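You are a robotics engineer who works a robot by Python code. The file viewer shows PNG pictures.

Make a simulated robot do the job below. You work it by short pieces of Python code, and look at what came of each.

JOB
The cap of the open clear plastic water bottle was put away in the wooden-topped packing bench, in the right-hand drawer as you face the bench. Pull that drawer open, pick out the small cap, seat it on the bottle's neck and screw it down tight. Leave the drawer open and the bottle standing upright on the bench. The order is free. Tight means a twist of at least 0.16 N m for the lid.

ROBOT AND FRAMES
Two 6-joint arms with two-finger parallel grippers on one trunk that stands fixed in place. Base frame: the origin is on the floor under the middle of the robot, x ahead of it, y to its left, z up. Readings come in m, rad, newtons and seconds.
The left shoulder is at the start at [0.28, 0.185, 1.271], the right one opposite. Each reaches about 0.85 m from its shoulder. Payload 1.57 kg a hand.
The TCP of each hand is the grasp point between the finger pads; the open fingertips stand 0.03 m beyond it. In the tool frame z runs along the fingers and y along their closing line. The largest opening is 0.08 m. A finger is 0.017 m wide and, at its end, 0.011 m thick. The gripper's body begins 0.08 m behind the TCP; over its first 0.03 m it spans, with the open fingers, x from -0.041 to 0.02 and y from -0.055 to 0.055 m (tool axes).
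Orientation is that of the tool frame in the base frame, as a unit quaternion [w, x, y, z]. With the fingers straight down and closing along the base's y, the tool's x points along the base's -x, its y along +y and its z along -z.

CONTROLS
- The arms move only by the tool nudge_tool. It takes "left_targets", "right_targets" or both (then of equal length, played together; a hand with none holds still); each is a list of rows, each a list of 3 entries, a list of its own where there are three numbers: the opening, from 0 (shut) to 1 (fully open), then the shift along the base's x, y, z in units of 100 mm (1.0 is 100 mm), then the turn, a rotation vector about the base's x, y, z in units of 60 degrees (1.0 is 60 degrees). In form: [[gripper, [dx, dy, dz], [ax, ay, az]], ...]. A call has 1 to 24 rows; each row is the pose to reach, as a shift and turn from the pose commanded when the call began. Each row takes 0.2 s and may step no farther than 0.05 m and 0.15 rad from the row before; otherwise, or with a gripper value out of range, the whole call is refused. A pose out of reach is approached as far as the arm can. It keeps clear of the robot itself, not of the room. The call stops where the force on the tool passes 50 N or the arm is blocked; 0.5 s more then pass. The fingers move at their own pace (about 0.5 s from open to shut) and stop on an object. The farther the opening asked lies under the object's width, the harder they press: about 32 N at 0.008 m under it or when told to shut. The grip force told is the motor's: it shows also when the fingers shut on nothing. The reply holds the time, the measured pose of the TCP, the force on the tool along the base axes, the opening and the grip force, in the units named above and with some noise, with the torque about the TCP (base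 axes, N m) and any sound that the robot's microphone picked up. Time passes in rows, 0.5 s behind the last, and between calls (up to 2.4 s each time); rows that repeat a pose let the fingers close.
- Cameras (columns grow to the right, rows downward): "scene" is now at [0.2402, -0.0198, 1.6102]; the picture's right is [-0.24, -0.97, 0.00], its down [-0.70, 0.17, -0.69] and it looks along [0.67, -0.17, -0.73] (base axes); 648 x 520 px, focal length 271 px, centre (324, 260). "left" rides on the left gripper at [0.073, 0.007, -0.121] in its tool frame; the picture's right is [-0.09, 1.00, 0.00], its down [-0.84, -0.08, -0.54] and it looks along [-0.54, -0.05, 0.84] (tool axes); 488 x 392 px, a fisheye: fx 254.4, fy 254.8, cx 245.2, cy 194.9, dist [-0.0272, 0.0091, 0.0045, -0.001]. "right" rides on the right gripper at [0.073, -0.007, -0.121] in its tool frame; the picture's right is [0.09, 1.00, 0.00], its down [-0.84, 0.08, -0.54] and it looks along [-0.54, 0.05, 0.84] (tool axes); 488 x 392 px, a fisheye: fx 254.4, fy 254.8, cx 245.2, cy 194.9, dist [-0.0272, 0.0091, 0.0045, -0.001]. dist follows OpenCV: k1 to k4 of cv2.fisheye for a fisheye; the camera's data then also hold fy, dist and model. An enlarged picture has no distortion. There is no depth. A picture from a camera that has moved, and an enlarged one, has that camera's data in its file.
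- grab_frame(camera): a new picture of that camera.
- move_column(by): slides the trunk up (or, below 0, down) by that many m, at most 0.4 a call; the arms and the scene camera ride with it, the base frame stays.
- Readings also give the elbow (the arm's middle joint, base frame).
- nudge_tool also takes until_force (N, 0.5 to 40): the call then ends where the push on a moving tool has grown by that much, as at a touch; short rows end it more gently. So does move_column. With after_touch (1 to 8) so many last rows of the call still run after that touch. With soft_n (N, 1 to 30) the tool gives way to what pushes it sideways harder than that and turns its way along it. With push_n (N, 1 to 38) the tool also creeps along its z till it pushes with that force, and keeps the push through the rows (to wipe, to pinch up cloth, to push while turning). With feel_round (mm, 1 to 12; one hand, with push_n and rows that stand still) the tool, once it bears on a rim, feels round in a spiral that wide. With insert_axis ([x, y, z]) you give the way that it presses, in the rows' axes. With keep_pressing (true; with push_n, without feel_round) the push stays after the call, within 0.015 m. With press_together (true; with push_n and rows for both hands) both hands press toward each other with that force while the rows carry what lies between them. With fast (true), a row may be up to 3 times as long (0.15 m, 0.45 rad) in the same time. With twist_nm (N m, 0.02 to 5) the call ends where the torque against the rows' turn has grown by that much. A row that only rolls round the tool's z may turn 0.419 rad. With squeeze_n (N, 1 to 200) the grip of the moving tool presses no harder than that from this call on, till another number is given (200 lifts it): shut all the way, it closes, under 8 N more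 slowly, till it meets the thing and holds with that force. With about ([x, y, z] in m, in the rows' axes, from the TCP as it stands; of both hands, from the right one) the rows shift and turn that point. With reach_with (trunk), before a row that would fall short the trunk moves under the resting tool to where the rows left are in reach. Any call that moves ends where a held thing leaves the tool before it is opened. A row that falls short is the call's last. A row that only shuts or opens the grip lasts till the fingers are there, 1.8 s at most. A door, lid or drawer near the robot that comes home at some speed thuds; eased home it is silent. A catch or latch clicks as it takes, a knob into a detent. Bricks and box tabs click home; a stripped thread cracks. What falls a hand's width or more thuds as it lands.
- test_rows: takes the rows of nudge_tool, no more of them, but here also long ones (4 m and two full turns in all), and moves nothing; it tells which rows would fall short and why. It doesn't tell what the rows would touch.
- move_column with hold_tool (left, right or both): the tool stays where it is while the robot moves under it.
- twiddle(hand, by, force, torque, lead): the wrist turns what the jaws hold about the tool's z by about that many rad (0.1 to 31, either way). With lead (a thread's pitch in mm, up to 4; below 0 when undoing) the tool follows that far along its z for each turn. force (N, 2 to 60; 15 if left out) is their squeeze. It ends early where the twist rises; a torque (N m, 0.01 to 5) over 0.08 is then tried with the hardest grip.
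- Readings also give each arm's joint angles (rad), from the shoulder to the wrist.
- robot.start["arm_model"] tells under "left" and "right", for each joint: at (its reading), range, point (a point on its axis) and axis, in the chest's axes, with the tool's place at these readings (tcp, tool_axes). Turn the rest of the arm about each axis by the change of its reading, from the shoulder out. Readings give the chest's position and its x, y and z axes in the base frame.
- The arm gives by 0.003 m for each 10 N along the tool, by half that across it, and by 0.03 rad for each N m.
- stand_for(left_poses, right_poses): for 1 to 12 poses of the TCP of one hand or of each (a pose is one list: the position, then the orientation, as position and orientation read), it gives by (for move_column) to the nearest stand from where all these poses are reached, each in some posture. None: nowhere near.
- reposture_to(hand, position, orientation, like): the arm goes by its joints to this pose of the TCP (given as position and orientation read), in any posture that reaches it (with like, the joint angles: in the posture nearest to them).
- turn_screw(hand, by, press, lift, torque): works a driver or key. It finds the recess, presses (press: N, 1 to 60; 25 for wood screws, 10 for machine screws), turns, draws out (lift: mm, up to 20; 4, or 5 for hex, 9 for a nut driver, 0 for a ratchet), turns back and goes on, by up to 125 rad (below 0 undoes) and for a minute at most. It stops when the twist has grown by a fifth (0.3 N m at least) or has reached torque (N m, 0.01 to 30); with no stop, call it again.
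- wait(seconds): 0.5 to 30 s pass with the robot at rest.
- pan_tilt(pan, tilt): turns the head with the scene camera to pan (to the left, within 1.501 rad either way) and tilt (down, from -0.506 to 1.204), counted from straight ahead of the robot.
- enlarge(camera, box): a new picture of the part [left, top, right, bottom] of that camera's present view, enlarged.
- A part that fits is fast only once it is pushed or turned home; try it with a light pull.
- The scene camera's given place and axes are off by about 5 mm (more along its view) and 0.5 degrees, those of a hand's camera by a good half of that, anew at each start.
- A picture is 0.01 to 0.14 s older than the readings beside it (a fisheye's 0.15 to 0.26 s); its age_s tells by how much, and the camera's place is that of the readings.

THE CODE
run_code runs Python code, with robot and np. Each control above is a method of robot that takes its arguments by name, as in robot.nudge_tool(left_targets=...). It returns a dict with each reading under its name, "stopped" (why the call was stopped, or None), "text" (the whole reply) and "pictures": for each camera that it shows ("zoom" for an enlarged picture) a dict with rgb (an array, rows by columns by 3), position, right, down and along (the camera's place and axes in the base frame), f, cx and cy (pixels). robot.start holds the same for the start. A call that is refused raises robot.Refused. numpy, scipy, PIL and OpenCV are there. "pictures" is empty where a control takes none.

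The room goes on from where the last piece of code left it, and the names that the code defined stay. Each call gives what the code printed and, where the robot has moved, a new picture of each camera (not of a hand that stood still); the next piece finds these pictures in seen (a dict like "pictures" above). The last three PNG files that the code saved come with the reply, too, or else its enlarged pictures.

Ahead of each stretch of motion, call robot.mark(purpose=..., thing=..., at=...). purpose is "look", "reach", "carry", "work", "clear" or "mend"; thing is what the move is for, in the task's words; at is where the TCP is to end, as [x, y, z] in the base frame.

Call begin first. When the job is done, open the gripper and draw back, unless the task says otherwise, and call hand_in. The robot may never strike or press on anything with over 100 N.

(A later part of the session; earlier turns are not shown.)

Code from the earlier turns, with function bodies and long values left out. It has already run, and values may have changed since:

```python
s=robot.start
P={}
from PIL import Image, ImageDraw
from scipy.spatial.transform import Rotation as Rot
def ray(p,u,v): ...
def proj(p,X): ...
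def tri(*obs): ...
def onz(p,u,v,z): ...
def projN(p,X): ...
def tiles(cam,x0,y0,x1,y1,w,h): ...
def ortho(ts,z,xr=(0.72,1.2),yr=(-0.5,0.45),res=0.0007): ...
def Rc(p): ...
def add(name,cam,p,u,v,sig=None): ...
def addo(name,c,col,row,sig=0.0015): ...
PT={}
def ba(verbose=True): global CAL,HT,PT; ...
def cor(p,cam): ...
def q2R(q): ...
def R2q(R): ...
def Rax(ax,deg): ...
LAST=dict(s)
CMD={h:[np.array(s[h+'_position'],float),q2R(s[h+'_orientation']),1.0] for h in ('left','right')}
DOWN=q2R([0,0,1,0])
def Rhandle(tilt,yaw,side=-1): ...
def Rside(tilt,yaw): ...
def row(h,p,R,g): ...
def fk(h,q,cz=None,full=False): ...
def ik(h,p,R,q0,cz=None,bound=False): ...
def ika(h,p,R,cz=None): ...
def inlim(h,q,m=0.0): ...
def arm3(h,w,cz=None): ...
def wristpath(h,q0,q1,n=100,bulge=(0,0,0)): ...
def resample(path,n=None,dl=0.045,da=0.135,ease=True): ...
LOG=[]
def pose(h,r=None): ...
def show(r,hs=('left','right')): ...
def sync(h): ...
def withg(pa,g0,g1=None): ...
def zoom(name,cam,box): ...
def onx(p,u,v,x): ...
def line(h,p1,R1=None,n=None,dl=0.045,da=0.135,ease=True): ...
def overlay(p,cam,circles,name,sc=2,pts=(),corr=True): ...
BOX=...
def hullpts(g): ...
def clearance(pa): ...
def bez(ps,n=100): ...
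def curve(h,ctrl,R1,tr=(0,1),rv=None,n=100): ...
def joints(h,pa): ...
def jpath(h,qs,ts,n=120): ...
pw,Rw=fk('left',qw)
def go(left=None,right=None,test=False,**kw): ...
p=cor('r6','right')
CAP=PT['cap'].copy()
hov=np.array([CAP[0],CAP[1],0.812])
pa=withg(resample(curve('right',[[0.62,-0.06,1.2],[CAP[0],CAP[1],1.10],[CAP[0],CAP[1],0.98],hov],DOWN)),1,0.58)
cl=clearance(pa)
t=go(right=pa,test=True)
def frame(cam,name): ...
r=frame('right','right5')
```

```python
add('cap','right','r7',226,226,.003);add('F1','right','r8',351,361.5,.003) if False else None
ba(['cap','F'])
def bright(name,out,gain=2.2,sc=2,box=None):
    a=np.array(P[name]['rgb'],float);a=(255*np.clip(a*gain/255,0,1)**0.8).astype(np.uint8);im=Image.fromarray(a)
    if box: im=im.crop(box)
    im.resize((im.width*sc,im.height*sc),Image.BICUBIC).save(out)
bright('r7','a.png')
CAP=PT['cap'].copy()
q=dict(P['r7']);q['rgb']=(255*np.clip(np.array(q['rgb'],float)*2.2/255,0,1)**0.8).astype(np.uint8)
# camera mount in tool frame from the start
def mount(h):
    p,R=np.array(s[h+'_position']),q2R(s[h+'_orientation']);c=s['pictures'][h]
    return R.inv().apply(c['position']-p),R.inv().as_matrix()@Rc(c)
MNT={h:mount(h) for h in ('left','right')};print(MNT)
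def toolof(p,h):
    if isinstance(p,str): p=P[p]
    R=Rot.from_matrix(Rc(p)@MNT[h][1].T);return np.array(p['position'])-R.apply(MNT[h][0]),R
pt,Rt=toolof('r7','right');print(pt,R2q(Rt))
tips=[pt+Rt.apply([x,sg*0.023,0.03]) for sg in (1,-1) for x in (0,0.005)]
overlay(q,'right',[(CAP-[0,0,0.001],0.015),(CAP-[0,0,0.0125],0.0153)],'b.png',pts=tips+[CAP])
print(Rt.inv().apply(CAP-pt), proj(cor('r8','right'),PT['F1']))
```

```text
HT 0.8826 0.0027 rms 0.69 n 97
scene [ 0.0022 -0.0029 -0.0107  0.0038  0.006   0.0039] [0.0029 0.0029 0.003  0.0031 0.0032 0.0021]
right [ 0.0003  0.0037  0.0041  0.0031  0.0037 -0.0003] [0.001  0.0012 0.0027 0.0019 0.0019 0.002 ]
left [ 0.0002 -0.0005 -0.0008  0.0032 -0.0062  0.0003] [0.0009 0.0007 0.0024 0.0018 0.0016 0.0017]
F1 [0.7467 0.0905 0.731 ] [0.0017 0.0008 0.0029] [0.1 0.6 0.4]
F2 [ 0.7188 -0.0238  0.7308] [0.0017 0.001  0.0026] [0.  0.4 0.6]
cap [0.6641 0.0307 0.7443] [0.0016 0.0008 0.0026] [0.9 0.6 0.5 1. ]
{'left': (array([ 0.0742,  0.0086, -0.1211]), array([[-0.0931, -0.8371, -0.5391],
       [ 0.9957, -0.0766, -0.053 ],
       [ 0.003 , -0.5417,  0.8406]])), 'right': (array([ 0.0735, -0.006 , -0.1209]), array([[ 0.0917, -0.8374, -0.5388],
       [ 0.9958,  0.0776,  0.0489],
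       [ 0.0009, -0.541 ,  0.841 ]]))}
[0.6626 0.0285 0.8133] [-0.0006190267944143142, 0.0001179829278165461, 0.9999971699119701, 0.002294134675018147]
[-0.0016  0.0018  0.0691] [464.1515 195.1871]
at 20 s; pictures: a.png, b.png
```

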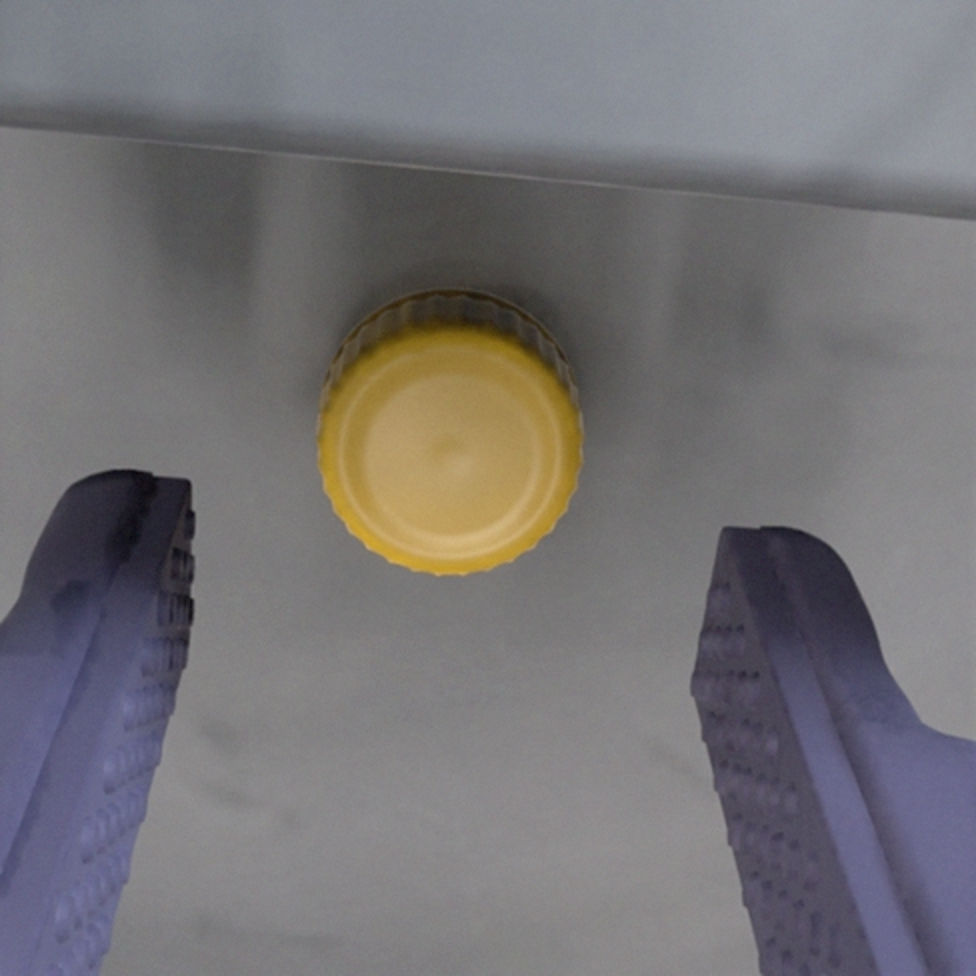

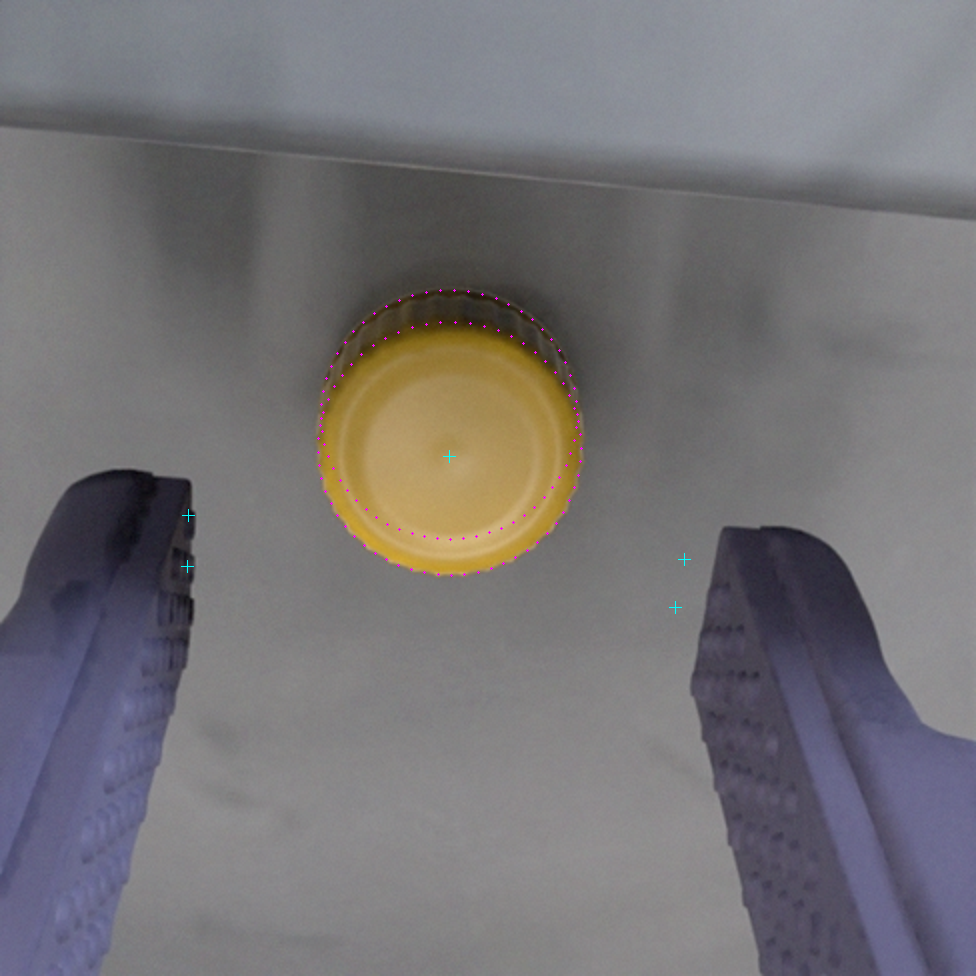

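```python
for nm,rr,h in (('left0',s,'left'),('left1',LOG[0],'left'),('left2',LOG[1],'left'),('left3',LOG[3],'left'),('left4',LOG[5],'left'),('l10',LOG[6],'left'),('right0',s,'right'),('right3',LOG[3],'right'),('r6',LOG[5],'right'),('right5',LOG[6],'right')):
    p,R=pose(h,rr);pf,Rf=fk(h,rr[h+'_joint angles'])
    print(nm,R.inv().apply(P[nm]['position']-p),Rf.inv().apply(P[nm]['position']-pf),(toolof(nm,h)[1]*R.inv()).as_rotvec(),pf-p)
print(LOG[6]['text'])
```

```text
left0 [ 0.0742  0.0086 -0.1211] [ 0.074   0.0082 -0.1208] [-0. -0.  0.] [-0.0004  0.0002  0.0002]
left1 [ 0.0731  0.0052 -0.1209] [ 0.0728  0.0079 -0.1215] [-0.0001  0.0028 -0.0016] [ 0.0021 -0.0007  0.0023]
left2 [ 0.0733  0.0075 -0.1223] [ 0.0733  0.0076 -0.1228] [ 0.0034  0.0034 -0.0016] [ 0.0005 -0.0002  0.0001]
left3 [ 0.0708  0.0074 -0.122 ] [ 0.0721  0.0082 -0.1215] [ 0.0036  0.0039 -0.0007] [0.0005 0.0013 0.0003]
left4 [ 0.0725  0.0049 -0.1217] [ 0.0714  0.0055 -0.1231] [-0.0016  0.0039 -0.0023] [0.0019 0.0001 0.0008]
l10 [ 0.0719  0.0069 -0.1218] [ 0.0713  0.0075 -0.1232] [-0.0023  0.003  -0.0009] [0.0014 0.0004 0.0001]
right0 [ 0.0735 -0.006  -0.1209] [ 0.0736 -0.0061 -0.1208] [0. 0. 0.] [-0.      0.0002 -0.    ]
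right3 [ 0.0735 -0.0066 -0.1203] [ 0.0736 -0.0068 -0.1195] [ 0.0023 -0.0018  0.001 ] [0.0002 0.0002 0.0008]
r6 [ 0.0736 -0.0066 -0.1202] [ 0.0737 -0.0066 -0.1201] [ 0.0022 -0.0021  0.0012] [0.0001 0.     0.0001]
right5 [ 0.0756 -0.0058 -0.122 ] [ 0.0754 -0.0062 -0.1212] [ 0.0006 -0.0008  0.0018] [-0.0004  0.0005  0.0007]
clock: 19.7
left_position: [0.7226, 0.2124, 0.9961]
left_orientation: [-0.184, 0.793, -0.214, 0.54]
left_force: [-1.0, -0.3, 0.0]
left_moment: [0.03, -0.03, 0.01]
left_finger_gap: 0.0639
left_gripper_force: 0.2
left_joint angles: [0.059, 1.206, 0.0, 2.356, 0.007, -1.634, 2.553]
left_elbow: [0.5968, 0.2054, 1.3538]
right_position: [0.6646, 0.0281, 0.8122]
right_orientation: [-0.001, 0.001, 1.0, 0.002]
right_force: [0.0, 0.7, -0.1]
right_moment: [0.03, 0.02, -0.04]
right_finger_gap: 0.0461
right_gripper_force: 0.1
right_joint angles: [-0.506, 1.347, 0.0, 1.529, 0.017, 0.267, 0.49]
right_elbow: [0.564, -0.025, 1.309]
right joints allow a turn about the tool's z of: [2.443, -3.491]
trunk travel left (down, up): [-0.866, 0.124]
chest position: [0.28, -0.0001, 1.2713]
chest axes: [[1.0, 0.0, -0.0001], [0.0, 1.0, 0.0], [0.0001, 0.0, 1.0]]
head pan, tilt: [-0.243, 0.812]
at 20 s; pictures: none, as the robot has not moved
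```

```python
def settle(t=0.5):
    r=robot.wait(seconds=t);LAST.update(r);LOG.append(r);show(r);return r
r=settle()
zoom('r9','right',[185,85,315,215]);print(toolof('r9','right')[0],R2q(toolof('r9','right')[1]),P['r9']['position'])
bright('r9','a.png')
```

```text
t 20.2 stopped None chest z 1.2713
left [0.7226, 0.2124, 0.996] [-0.184, 0.793, -0.214, 0.54] F [0.0, 0.1, -0.3] M [-0.01, -0.02, 0.01] gap 0.0639 grip 0.1 q [0.059, 1.206, 0.0, 2.356, 0.007, -1.634, 2.553]
right [0.6647, 0.0281, 0.8122] [-0.001, 0.001, 1.0, 0.002] F [-0.4, -0.5, 0.2] M [-0.01, 0.03, 0.02] gap 0.0461 grip 0.1 q [-0.506, 1.346, 0.0, 1.529, 0.017, 0.265, 0.49]
{'left_mean force': [0.03, 0.05, -0.23], 'right_mean force': [0.18, -0.02, 0.11]}
[0.6627 0.0286 0.8134] [-0.0001552687174882326, -1.049137396071666e-05, 0.9999969263597447, 0.002474480272651938] [0.5892 0.022  0.9343]
at 20 s; pictures: scene, a.png
```

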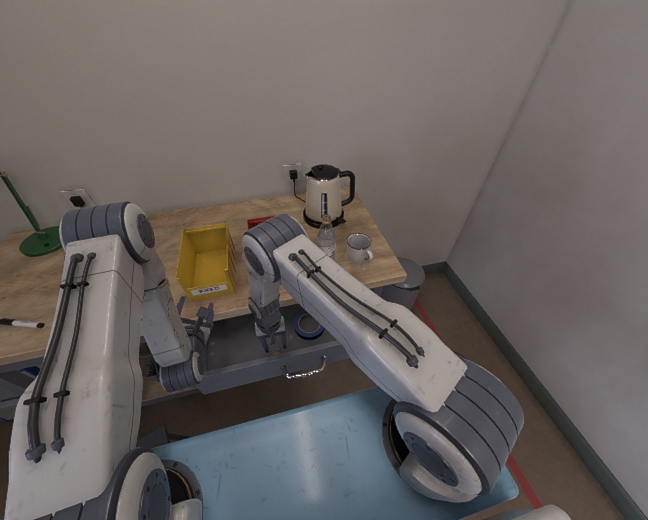

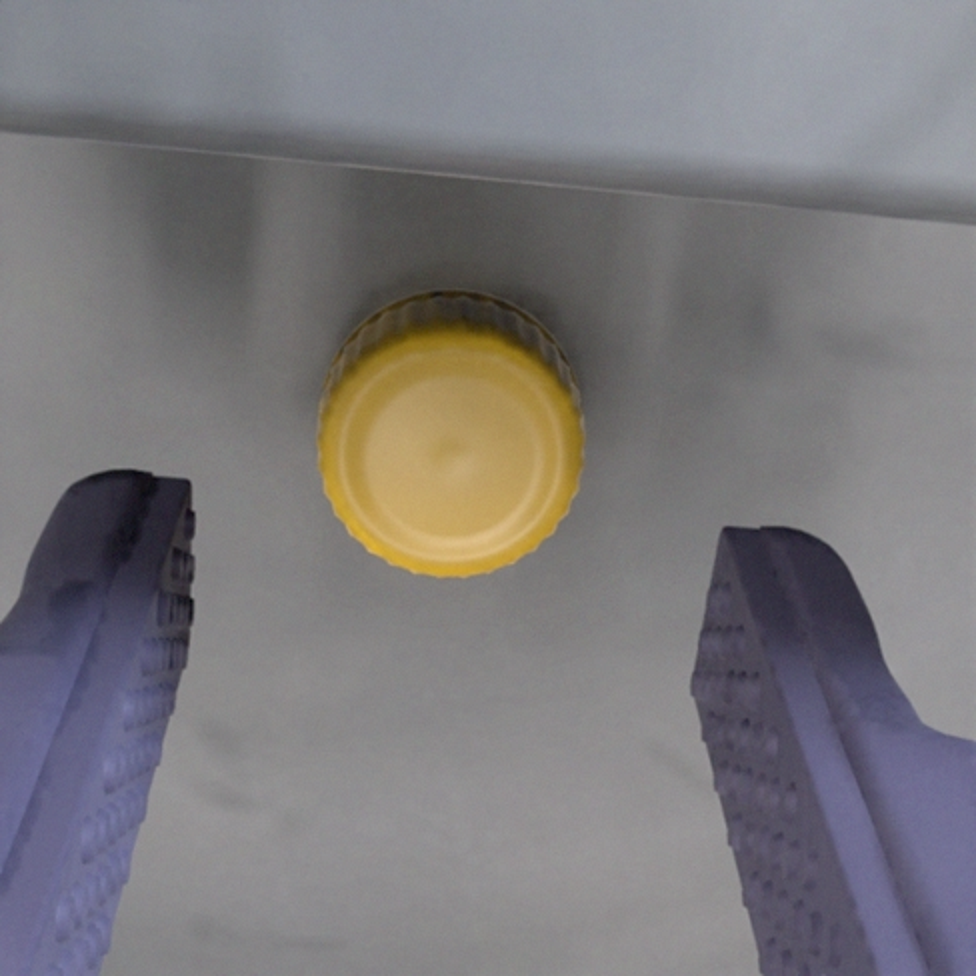

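```python
G=CMD['right'][0]+[0.0013,0.0003,-0.0505]
robot.mark(purpose='reach',thing='small cap',at=[float(a) for a in G])
pa=withg(line('right',G,n=4),0.58,0.52)+[(G,DOWN,0.0)]
r=go(right=pa,squeeze_n=15)
zoom('r10','right',[195,105,295,205]);print(toolof('r10','right')[0],R2q(toolof('r10','right')[1]))
bright('r10','a.png')
```

```text
t 22.6 stopped None chest z 1.2713
right [0.664, 0.0304, 0.7613] [-0.002, 0.001, 1.0, 0.002] F [0.3, 0.4, 0.3] M [0.02, 0.0, -0.03] gap 0.0307 grip 15.9 q [-0.508, 1.501, 0.0, 1.372, 0.017, 0.269, 0.492]
{"right joints allow a turn about the tool's z of": [2.443, -3.491]}
 err [-0.0019 -0.0004 -0.0002] [ 0.004  0.004 -0.002]
[0.6649 0.0308 0.7617] [-0.00084040506849221, 0.0004656398573726028, 0.999995872662457, 0.0027076847849967912]
at 23 s; pictures: scene, right, a.png
```

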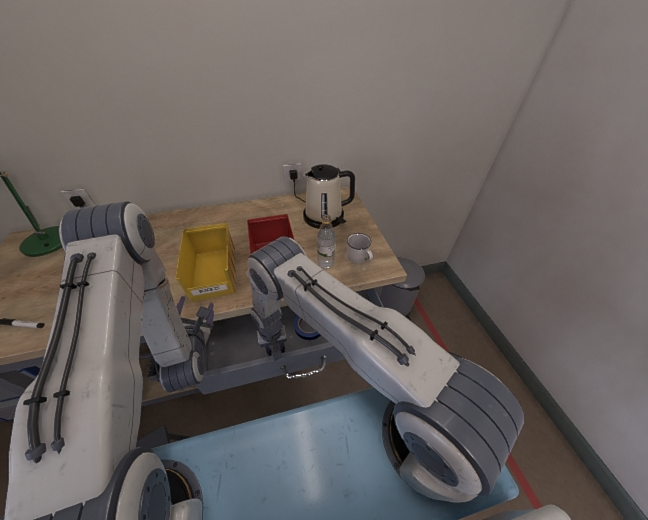

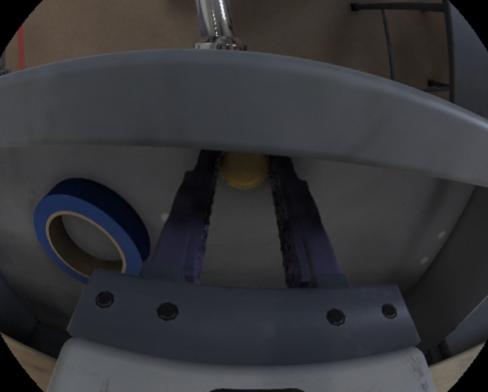

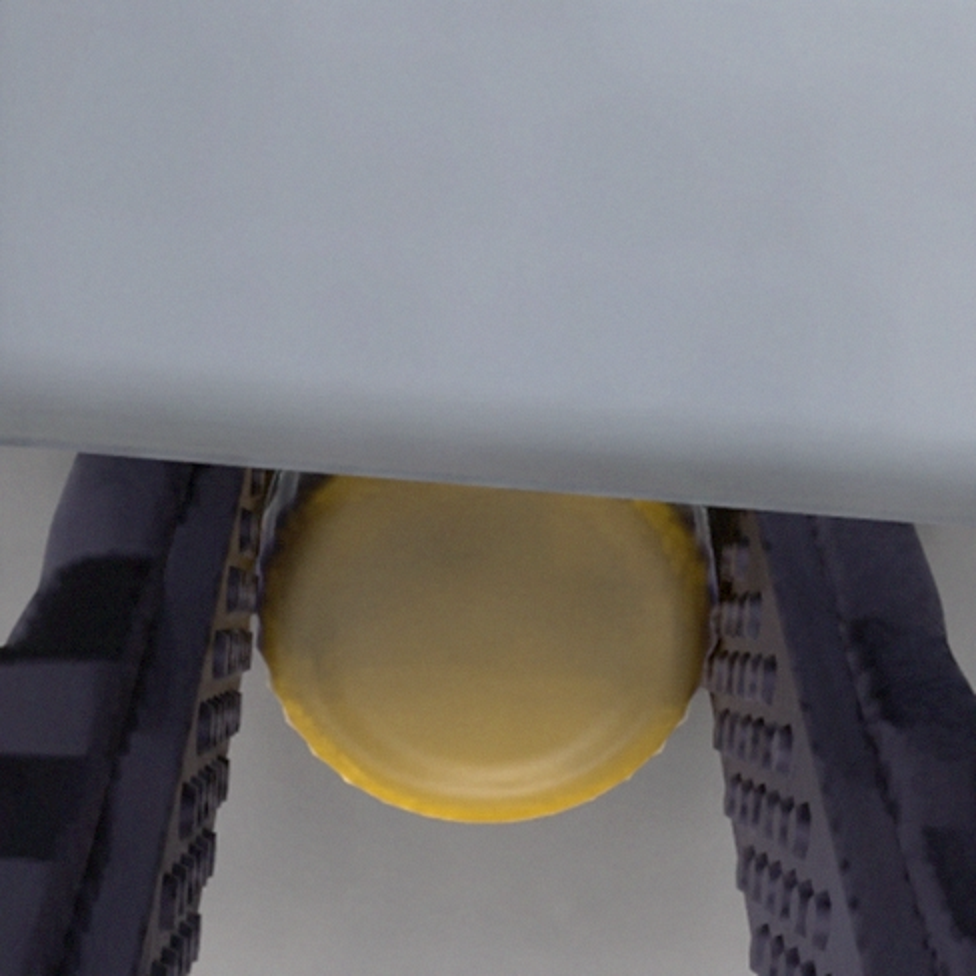

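```python
BOX['bottle']=([0.865,-0.234,0.88],[0.932,-0.166,1.03]);BOX['neck']=([0.878,-0.22,1.03],[0.918,-0.18,1.098])
YAW0=158;RS=Rax('z',YAW0)*DOWN;W=np.array([0.868,-0.200,1.158])
pa=withg(resample(curve('right',[[0.666,0.031,0.95],[0.666,0.02,1.12],[0.76,-0.16,1.20],W],RS,tr=(0.06,1),rv=[0,0,np.radians(YAW0)]),da=0.14,dl=0.04),0.0)
cl=clearance([(p,R,0.4) for p,R,g in pa]);print(len(pa),cl);print(np.array([x[0] for x in pa]));print(joints('right',pa).round(2)[[0,5,10,15,-1]])
t=go(right=pa,test=True)
if t.startswith('every') and min(c[1] for c in cl)>0.015:
    robot.mark(purpose='carry',thing='small cap',at=[float(a) for a in W])
    r=go(right=pa)
    zoom('r11','right',[185,60,305,200]);bright('r11','a.png',1.3)
```

```text
22 [('front', 0.04), ('front', 0.041), ('front', 0.037), ('front', 0.039), ('front', 0.048), ('front', 0.069), ('bench', 0.088), ('bench', 0.1), ('red', 0.116), ('red', 0.116), ('red', 0.112), ('red', 0.111), ('red', 0.112), ('red', 0.114), ('red', 0.118), ('red', 0.122), ('neck', 0.102), ('neck', 0.083), ('neck', 0.063), ('neck', 0.045), ('neck', 0.034), ('neck', 0.03)]
[[ 0.6659  0.0308  0.7834]
 [ 0.6661  0.0303  0.8163]
 [ 0.6664  0.0292  0.8446]
 [ 0.6672  0.0274  0.8729]
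 [ 0.6684  0.0245  0.9011]
 [ 0.6703  0.0205  0.9291]
 [ 0.673   0.015   0.9568]
 [ 0.6767  0.0079  0.984 ]
 [ 0.6816 -0.001   1.0105]
 [ 0.6877 -0.0117  1.036 ]
 [ 0.6953 -0.0244  1.0602]
 [ 0.7045 -0.039   1.0827]
 [ 0.7153 -0.0553  1.1032]
 [ 0.7278 -0.0731  1.1214]
 [ 0.7421 -0.0921  1.137 ]
 [ 0.758  -0.1118  1.1497]
 [ 0.7757 -0.1317  1.1593]
 [ 0.7953 -0.1513  1.1654]
 [ 0.8166 -0.1697  1.1678]
 [ 0.8398 -0.186   1.166 ]
 [ 0.858  -0.1958  1.1615]
 [ 0.868  -0.2     1.158 ]]
[[-0.51  1.44  1.44  0.    0.27  0.51  0.  ]
 [-0.49  1.03  1.74  0.    0.38 -0.16  0.  ]
 [-0.37  0.71  1.79  0.    0.64 -0.98  0.  ]
 [-0.15  0.64  1.55 -0.    0.95 -1.89  0.  ]
 [ 0.03  1.    0.81 -0.    1.33 -2.78  0.  ]]
every row is in reach
t 27.6 stopped None chest z 1.2713
right [0.8674, -0.2014, 1.1565] [0.0, 0.981, -0.192, -0.001] F [-0.8, -0.5, 0.4] M [0.03, -0.01, -0.02] gap 0.0307 grip 15.6 q [0.028, 1.002, 0.0, 0.813, 0.0, 1.328, -2.784]
{"right joints allow a turn about the tool's z of": [5.76, -0.175]}
 err [-0.0006 -0.0014 -0.0015] [ 0.0004  0.002  -0.0026]
at 28 s; pictures: scene, right, a.png
```

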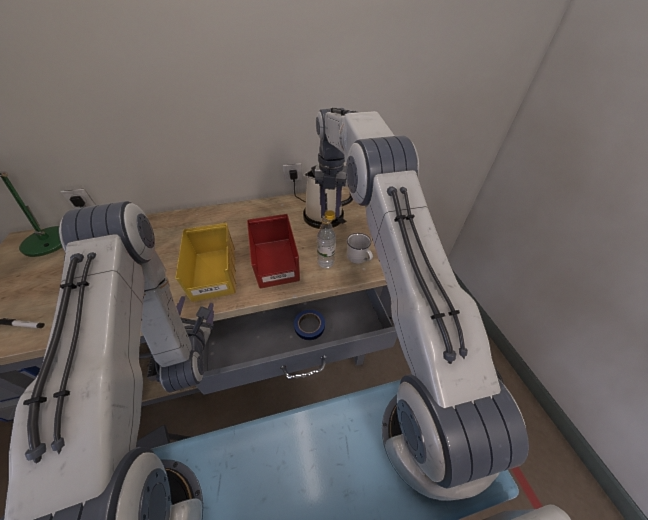

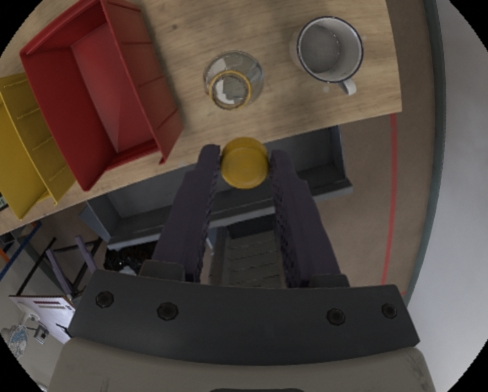

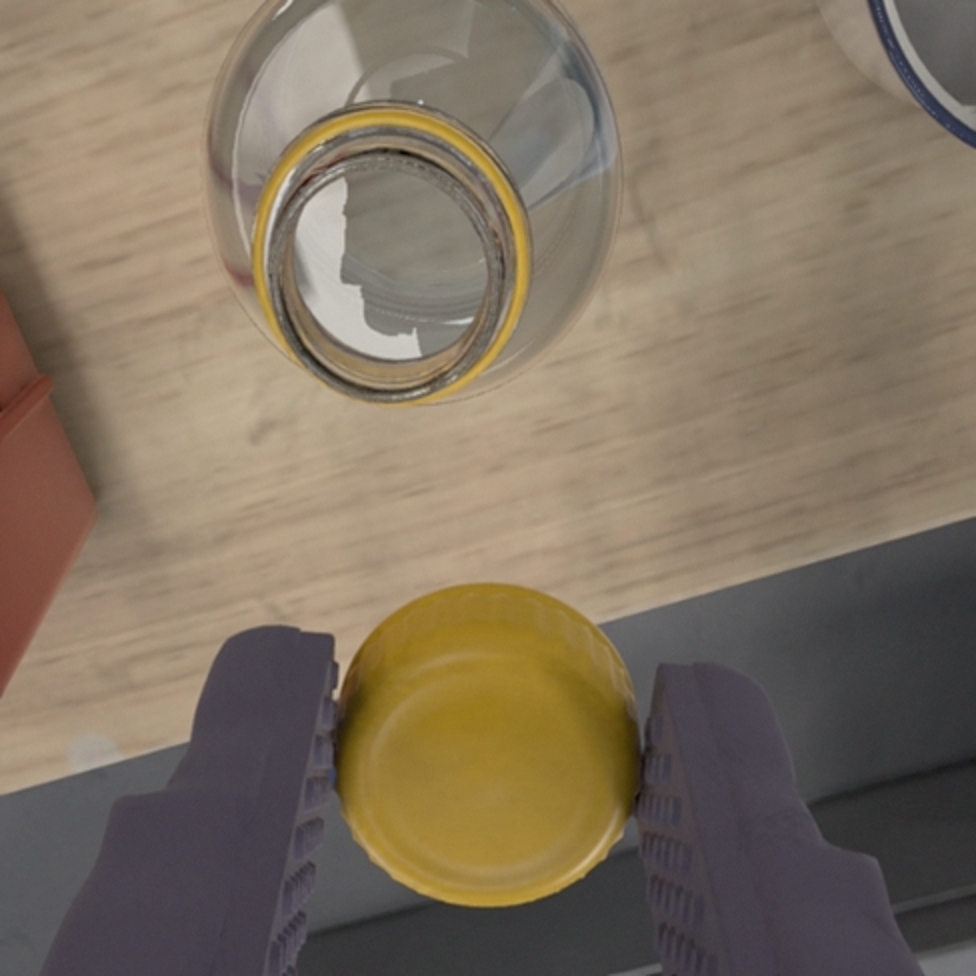

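```python
P['right6']=seen['right']
zoom('r12','right',[150,0,380,180])
zoom('s12','scene',[305,195,350,240])
```

```text
at 28 s; pictures: 133_zoom.png, 134_zoom.png
```

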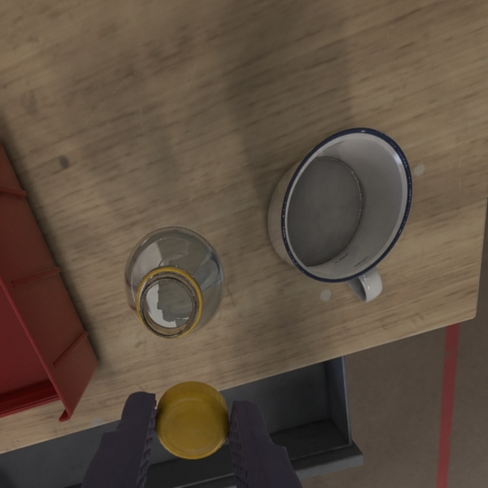

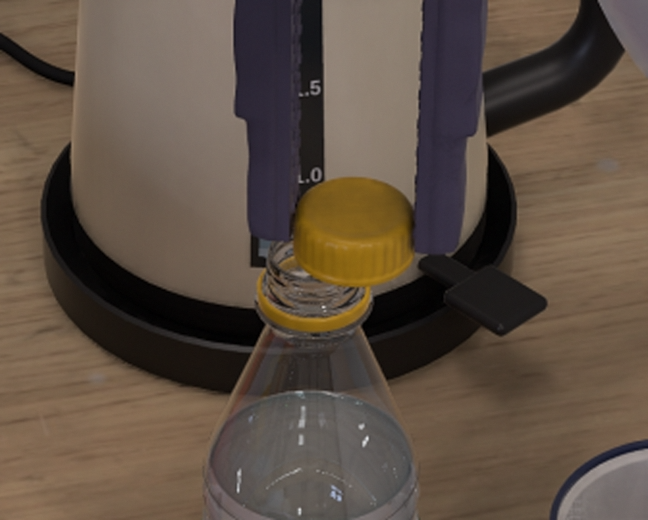

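```python
add('ring','right','r11',196,128,.003);add('T_d1','right','r12',63.5,162,.002);add('T_w1','right','r12',325.5,295.5,.002);add('corner','right','r12',476,318,.003)
add('neck','right','r11',194,138.5,.003);add('neck','scene','s5',319,210,.001)
add('held','right','r11',245,388,.003);add('held','scene','s12',354,214,.001)
ba(['ring','neck','held','corner','T_'])
pt,Rt=toolof('r11','right');print(pt,Rt.inv().apply(PT['held']-pt))
B=PT['ring'].copy()
for yaw,tilt in ((-10,-4),(-14,-4),(-12,0)):
    RB=Rside(tilt,yaw);zb=RB.apply([0,0,1]);GB=np.array([B[0],B[1],0.998])-0.008*zb
    print(yaw,tilt,[[q.round(2) for q in ika('left',GB-d*zb,RB) if q[5]<0] for d in (0,0.03,0.1)],clearance([(GB,RB,1)]))
```

```text
HT 0.8805 0.0015 rms 0.73 n 105
scene [ 0.0024 -0.0025 -0.0101  0.0049  0.0056  0.0025] [0.0025 0.0028 0.0018 0.003  0.0027 0.0017]
right [-0.0009  0.0047  0.006   0.0026  0.0042 -0.0024] [0.0007 0.001  0.0017 0.0017 0.0017 0.0017]
left [ 0.0009 -0.0013  0.0017  0.0009 -0.0063 -0.0012] [0.0008 0.0006 0.0011 0.0015 0.0014 0.0013]
T_d1 [ 1.0028 -0.132   0.8805] [0.0014 0.0008 0.0016] [0.3 0.2 0.1]
T_d2 [0.7784 0.3653 0.8805] [0.0012 0.0012 0.0016] [0.2 0.5 0.3 0.4]
T_w1 [ 0.8397 -0.3275  0.8805] [0.0008 0.001  0.0015] [0.2 0.5 0.6 0.3]
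T_w2 [0.8542 0.3676 0.8805] [0.0018 0.0019 0.0016] [0.2 0.2]
T_w3 [ 1.1488 -0.4087  0.8805] [0.0027 0.0019 0.0016] [0.2 0.1]
corner [ 0.7758 -0.4686  0.8797] [0.0011 0.0019 0.0022] [0.5 0.4 0.7]
cornerlow [ 0.774  -0.469   0.8466] [0.0027 0.0039 0.0044] [0.3 0.2]
held [ 0.8632 -0.2001  1.1358] [0.0008 0.0006 0.0013] [0.2 0.3]
neck [ 0.9037 -0.2008  1.0936] [0.0009 0.0007 0.0015] [0.2 0.3]
ring [ 0.9033 -0.2004  1.0801] [0.0009 0.0006 0.0012] [0.7 0.3 1.1 1.3 0.8]
[ 0.8662 -0.2007  1.157 ] [-0.0029  0.0006  0.0212]
-10 -4 [[array([-0.72,  1.7 ,  0.  ,  0.81,  0.62, -1.1 ,  2.79])], [array([-0.75,  1.63,  0.  ,  1.01,  0.62, -1.22,  2.86])], [array([-0.84,  1.54,  0.  ,  1.33,  0.67, -1.43,  2.98])]] [('bottle', 0.001)]
-14 -4 [[array([-0.69,  1.67,  0.  ,  0.88,  0.5 , -1.11,  2.87])], [array([-0.72,  1.6 ,  0.  ,  1.07,  0.5 , -1.23,  2.92])], [array([-0.79,  1.52,  0.  ,  1.4 ,  0.55, -1.45,  3.03])]] [('bottle', 0.002)]
-12 0 [[array([-0.71,  1.62,  0.  ,  0.93,  0.58, -1.06,  2.83])], [array([-0.74,  1.55,  0.  ,  1.12,  0.58, -1.17,  2.89])], [array([-0.82,  1.46,  0.  ,  1.45,  0.62, -1.38,  3.  ])]] [('bottle', 0.001)]
at 28 s; pictures: none, as the robot has not moved
```

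```python
RB=Rside(-3,-7);zb=RB.apply([0,0,1]);GB=np.array([0.902,-0.2004,0.997])-0.006*zb;preB=GB-0.082*zb
sync('left');CMD['left'][0]=pw.copy();CMD['left'][1]=Rw
pa=withg(resample(curve('left',[[0.735,0.0,1.0],[0.745,-0.17,0.992],preB],RB,tr=(0.0,1))),0.8,1.0)
cl=clearance(pa);print(len(pa),cl);print(np.array([x[0] for x in pa]));print(joints('left',pa).round(2))
t=go(left=pa+[(GB,RB,1),(GB+[-0.03,0,0.006],RB,1)],test=True)
if t.startswith('every') and min(c[1] for c in cl)>0.015 and joints('left',pa)[:,5].max()<2.96:
    robot.mark(purpose='reach',thing='water bottle',at=[float(a) for a in GB])
    r=go(left=pa)
    zoom('l11','left',[130,10,370,250])
```

```text
11 [('yel', 0.075), ('yel', 0.073), ('yel', 0.069), ('yel', 0.071), ('red', 0.062), ('red', 0.056), ('red', 0.048), ('red', 0.038), ('red', 0.025), ('bottle', 0.037), ('bottle', 0.02)]
[[ 0.7221  0.1896  0.9971]
 [ 0.7251  0.1455  0.9975]
 [ 0.7283  0.1015  0.9975]
 [ 0.732   0.0574  0.9974]
 [ 0.7364  0.0135  0.9969]
 [ 0.742  -0.0303  0.9963]
 [ 0.7494 -0.0738  0.9954]
 [ 0.7602 -0.1166  0.9943]
 [ 0.7774 -0.1572  0.9931]
 [ 0.799  -0.182   0.9925]
 [ 0.8148 -0.1897  0.9924]]
[[-0.02  1.22  2.36  0.07 -1.67  2.62  0.  ]
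 [-0.19  1.24  2.33  0.2  -1.69  2.74  0.  ]
 [-0.34  1.26  2.28  0.32 -1.69  2.85  0.  ]
 [-0.48  1.28  2.21  0.44 -1.66  2.93  0.  ]
 [-0.6   1.29  2.11  0.53 -1.62  2.98  0.  ]
 [-0.69  1.32  2.    0.61 -1.58  3.    0.  ]
 [-0.77  1.35  1.87  0.68 -1.54  3.01  0.  ]
 [-0.83  1.39  1.7   0.73 -1.49  2.99  0.  ]
 [-0.86  1.46  1.5   0.75 -1.44  2.95  0.  ]
 [-0.86  1.52  1.32  0.75 -1.38  2.92  0.  ]
 [-0.84  1.56  1.22  0.74 -1.35  2.9   0.  ]]
every row is in reach
at 28 s; pictures: scene
```

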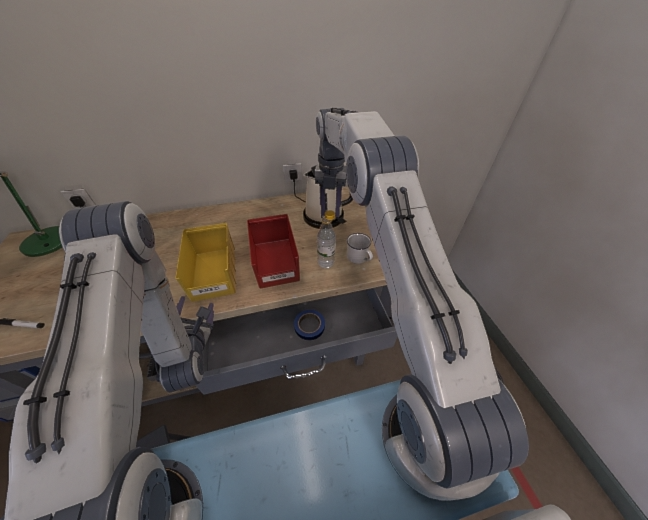

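```python
pa=withg(resample(curve('left',[[0.733,0.0,1.0],[0.74,-0.178,0.992],preB],RB,tr=(0.2,1))),0.8,1.0)
cl=clearance(pa);J=joints('left',pa);print(len(pa),cl);print(J[:,5].round(2))
t=go(left=pa,test=True)
if t.startswith('every') and min(c[1] for c in cl)>0.015 and J[:,5].max()<2.96:
    robot.mark(purpose='reach',thing='water bottle',at=[float(a) for a in GB])
    r=go(left=pa)
    zoom('l11','left',[130,10,370,250]);zoom('r13','right',[150,20,330,200])
```

```text
11 [('yel', 0.076), ('yel', 0.073), ('yel', 0.07), ('yel', 0.074), ('red', 0.063), ('red', 0.058), ('red', 0.051), ('red', 0.041), ('red', 0.029), ('bottle', 0.037), ('bottle', 0.02)]
[2.59 2.66 2.74 2.83 2.9  2.94 2.96 2.95 2.93 2.91 2.9 ]
every row is in reach
t 30.4 stopped None chest z 1.2713
left [0.8152, -0.1888, 0.9925] [0.044, 0.686, -0.041, 0.725] F [-0.4, -1.3, 0.0] M [0.0, 0.01, -0.02] gap 0.0802 grip 0.1 q [-0.84, 1.56, 0.0, 1.213, 0.74, -1.351, 2.896]
{"left joints allow a turn about the tool's z of": [5.76, 0.0]}
 err [0.0004 0.0009 0.0001] [-0.0013 -0.0028  0.0018]
at 30 s; pictures: scene, left, 139_zoom.png, 140_zoom.png
```

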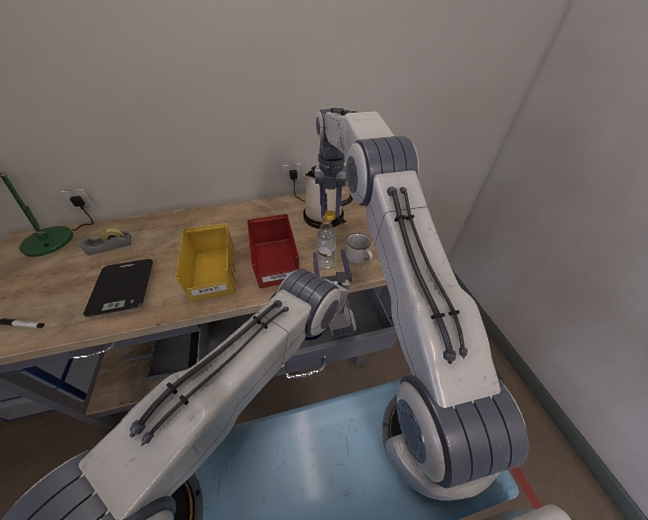

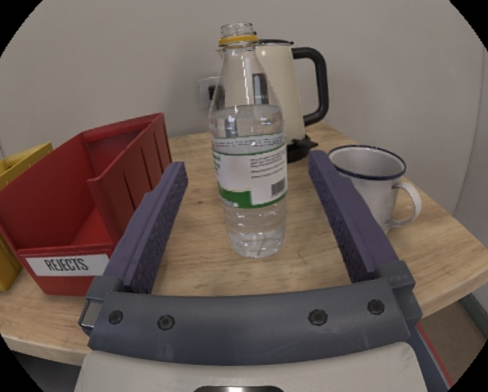

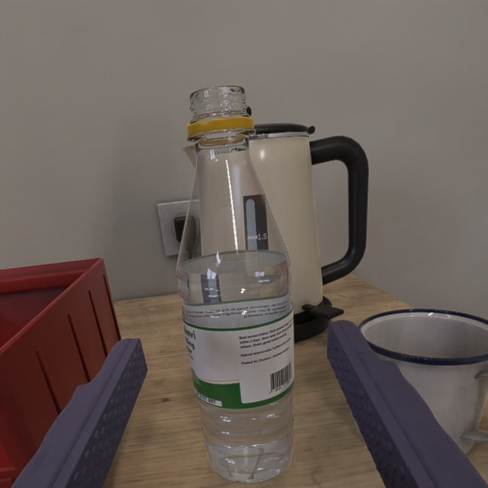

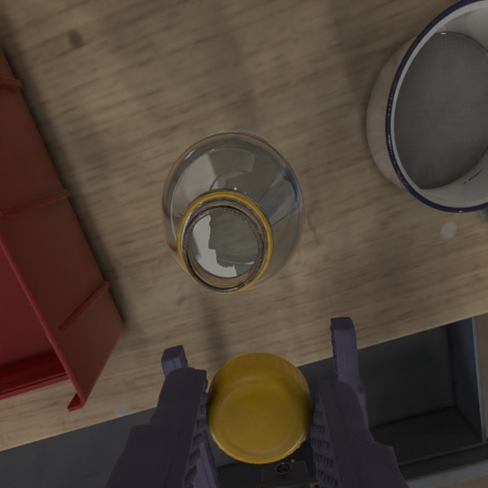

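```python
add('ring','left','l11',220.5,128,.004);add('neck','left','l11',217.5,93,.004)
ba(['ring','neck','held'])
p=cor('r13','right')
a=onz(p,182,345,1.0025);b=onz(p,331,318,1.0025);c=onz(p,233,209.5,1.012);print(a,b,np.linalg.norm(a-b),c)
m=(a+b)/2;yb=np.array([-zb[1],zb[0],0]);print('ahead of tips',(c-m)@zb,'left of axis',(c-m)@yb,(PT['ring']-m)@yb)
pL,RL=pose('left');print(pL+RL.apply([0.0085,0,0.03]),m)
p=cor('l11','left');pt,Rt=toolof('l11','left');print(Rt.inv().apply(np.r_[PT['ring'][:2],0.997]-pt))
B=PT['ring'].copy()
overlay('l11','left',[(B,0.0155),(PT['neck'],0.0128),([B[0],B[1],0.992],0.0325),([B[0],B[1],HT+0.004],0.029)],'a.png',pts=[pt+Rt.apply([0.0085,sg*0.041,0.03]) for sg in (1,-1)])
```

```text
HT 0.8807 0.0015 rms 0.75 n 107
scene [ 0.0027 -0.0027 -0.0112  0.0051  0.0054  0.0025] [0.0025 0.0028 0.0017 0.003  0.0027 0.0016]
right [-0.0006  0.0049  0.0047  0.0027  0.0034 -0.0023] [0.0007 0.0009 0.0015 0.0017 0.0016 0.0016]
left [ 0.0001 -0.0014  0.0008  0.0004 -0.0051 -0.0013] [0.0007 0.0006 0.001  0.0015 0.0012 0.0012]
held [ 0.8634 -0.2004  1.1364] [0.0008 0.0006 0.0012] [0.2 0.3]
neck [ 0.9041 -0.2012  1.094 ] [0.0009 0.0006 0.001 ] [0.1 0.5 0.7]
ring [ 0.9036 -0.2008  1.0807] [0.0008 0.0005 0.0009] [0.8 0.7 1.2 1.5 0.9 1.1]
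[ 0.8522 -0.1549  1.0025] [ 0.8436 -0.2329  1.0025] 0.07847267040186665 [ 0.9062 -0.2013  1.012 ]
ahead of tips 0.05918392685990864 left of axis -0.00023953008347423556 -9.744736901894388e-05
[ 0.8445 -0.1923  1.0026] [ 0.8479 -0.1939  1.0025]
[0.0003 0.0016 0.09  ]
at 30 s; pictures: a.png
```

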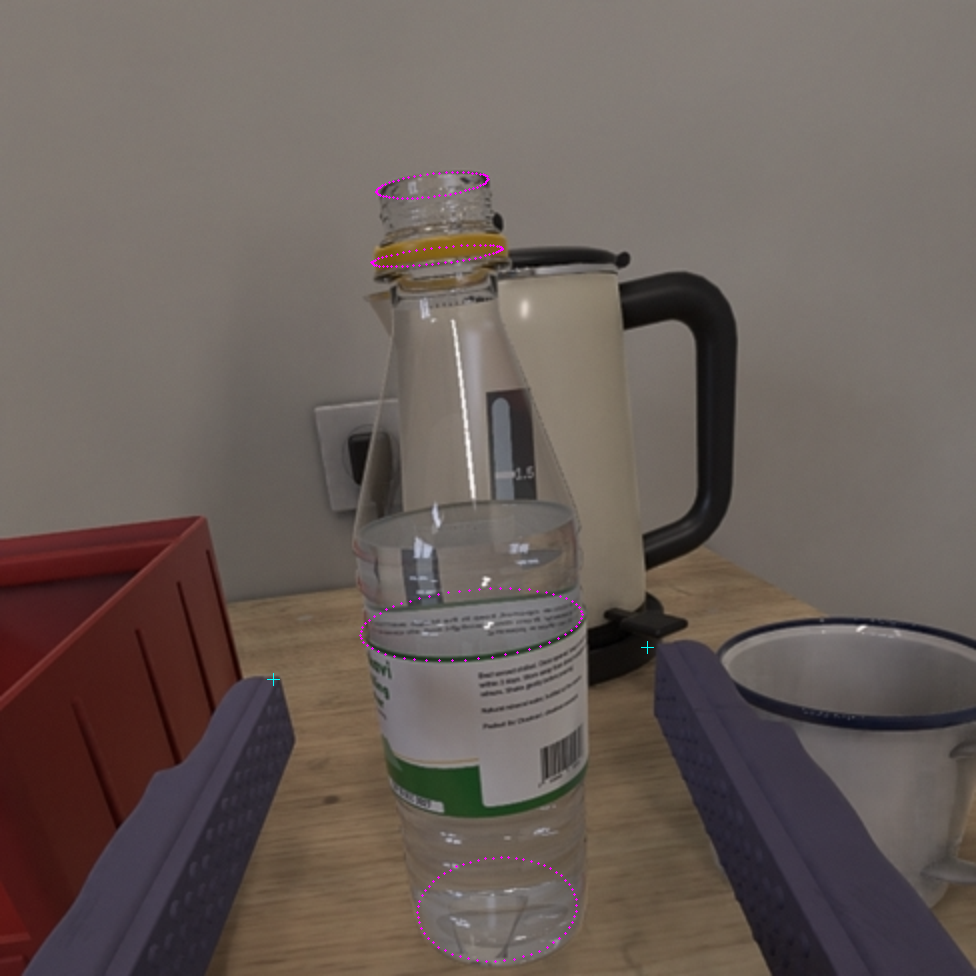

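```python
GB=preB+0.084*zb+[0,0.0003,0]
robot.mark(purpose='reach',thing='water bottle',at=[float(a) for a in GB])
pa=withg(line('left',GB,n=5),1.0)+[(GB,RB,0.0)]
r=go(left=pa,squeeze_n=14)
zoom('l12','left',[130,0,370,240]);zoom('r14','right',[150,20,330,200])
```

```text
t 33.4 stopped None chest z 1.2713
left [0.9, -0.2013, 0.996] [0.043, 0.685, -0.041, 0.726] F [0.9, 0.2, 1.3] M [0.0, -0.05, -0.04] gap 0.0609 grip 11.8 q [-0.737, 1.74, 0.0, 0.688, 0.723, -1.059, 2.693]
{"left joints allow a turn about the tool's z of": [5.585, -0.175]}
 err [ 0.002  -0.0017 -0.0008] [-0.0001 -0.0057  0.0033]
at 33 s; pictures: scene, left, 143_zoom.png, 144_zoom.png
```

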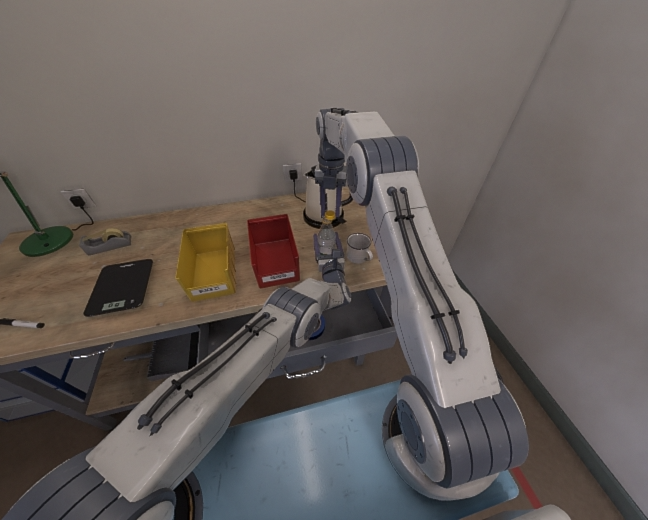

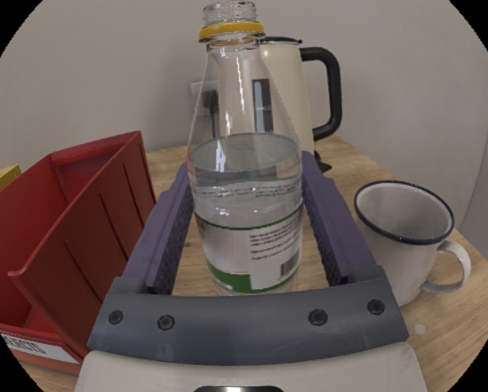

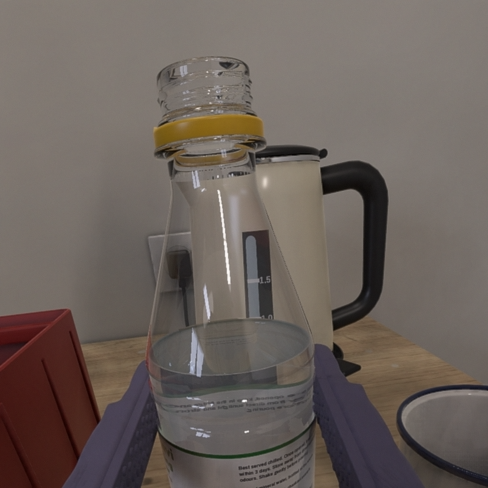

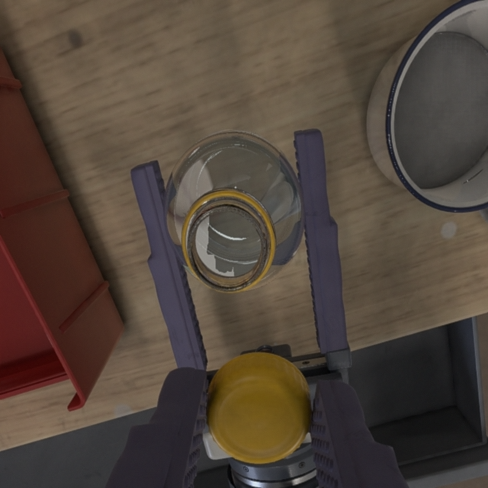

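```python
GB2=GB+[-0.033,0.0,0.0]
robot.mark(purpose='carry',thing='water bottle',at=[float(a) for a in GB2])
prof=[(0,0.003),(0.08,0.006),(0.27,0.007),(0.5,0.007),(0.73,0.007),(0.92,0.006),(1,0.004),(1,0.0015),(1,-0.0003)]
r=go(left=[(GB+(GB2-GB)*a+[0,0,h],RB,0.0) for a,h in prof])
zoom('l13','left',[130,0,370,240]);zoom('r15','right',[185,70,305,200]);zoom('s13','scene',[305,200,355,280])
```

```text
t 35.5 stopped None chest z 1.2713
left [0.8661, -0.2024, 0.9972] [0.043, 0.686, -0.042, 0.725] F [-0.9, 0.3, -4.0] M [0.02, -0.03, -0.03] gap 0.0609 grip 11.5 q [-0.78, 1.646, 0.0, 0.93, 0.723, -1.185, 2.779]
{"left joints allow a turn about the tool's z of": [5.76, -0.175]}
 err [ 0.0011 -0.0028  0.0007] [ 0.0016 -0.003   0.0019]
at 36 s; pictures: scene, left, 147_zoom.png, 148_zoom.png, 149_zoom.png
```

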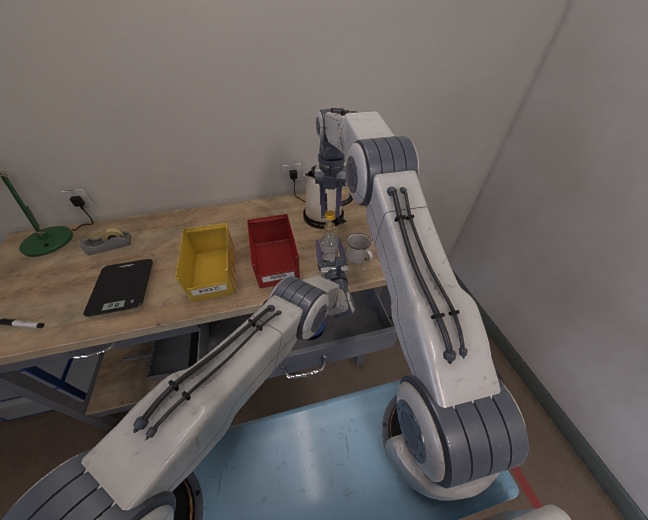

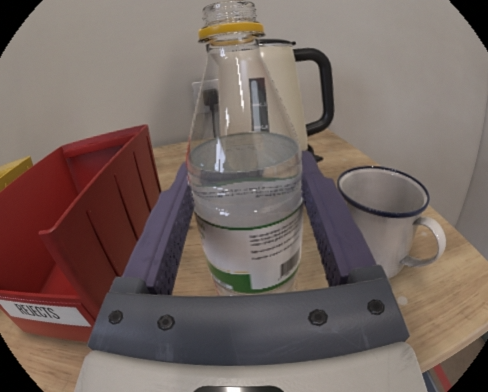

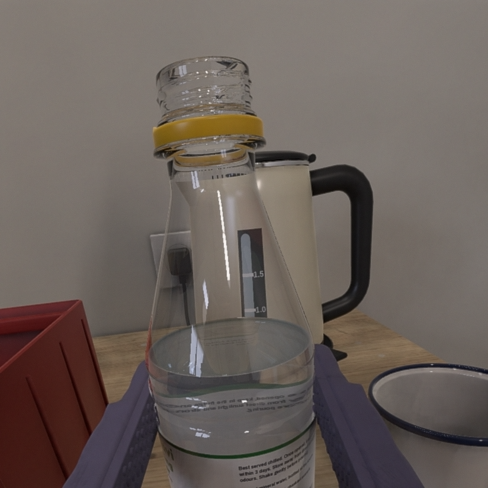

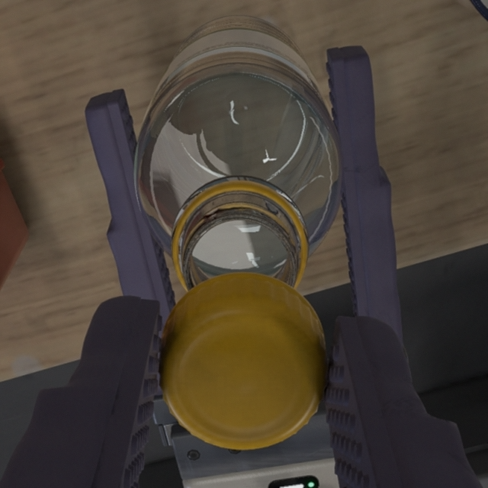

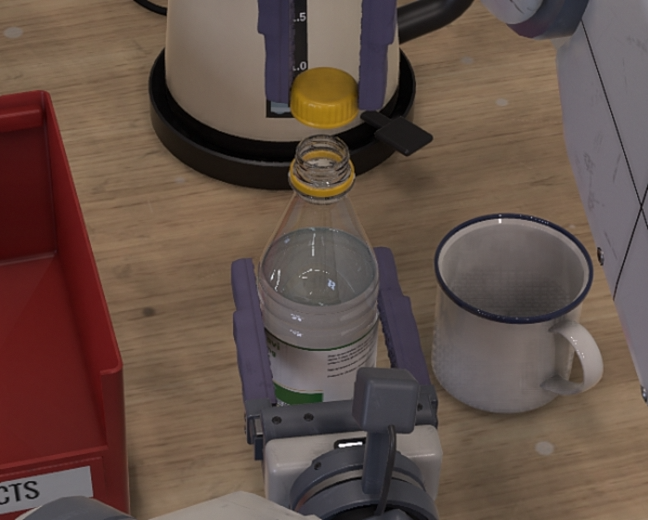

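```python
p0=CMD['left'][0].copy()
r=go(left=[(p0-[0,0,0.0005*k],RB,0.0) for k in range(1,7)],until_force=3)
zoom('l14','left',[180,0,280,70]);zoom('r16','right',[205,105,285,195]);zoom('s14','scene',[310,207,348,241])
```

```text
t 36.8 stopped stopped in row 4 (left hand): the force on the tool changed by as much as was asked; the commanded pose now lies on the row's line, as far along as the tool got chest z 1.2712
left [0.8666, -0.2024, 0.9969] [0.043, 0.686, -0.041, 0.725] F [0.5, -0.1, -2.7] M [-0.02, 0.0, 0.05] gap 0.0607 grip 11.5 q [-0.778, 1.649, 0.0, 0.923, 0.723, -1.185, 2.777]
{"left joints allow a turn about the tool's z of": [5.76, -0.175], 'stopped in row 4 (left hand)': "the force on the tool changed by as much as was asked; the commanded pose now lies on the row's line, as far along as the tool got"}
 err [ 0.0016 -0.0028  0.0034] [ 0.0001 -0.0029  0.0033]
 synced
at 37 s; pictures: scene, 152_zoom.png, 153_zoom.png, 154_zoom.png
```

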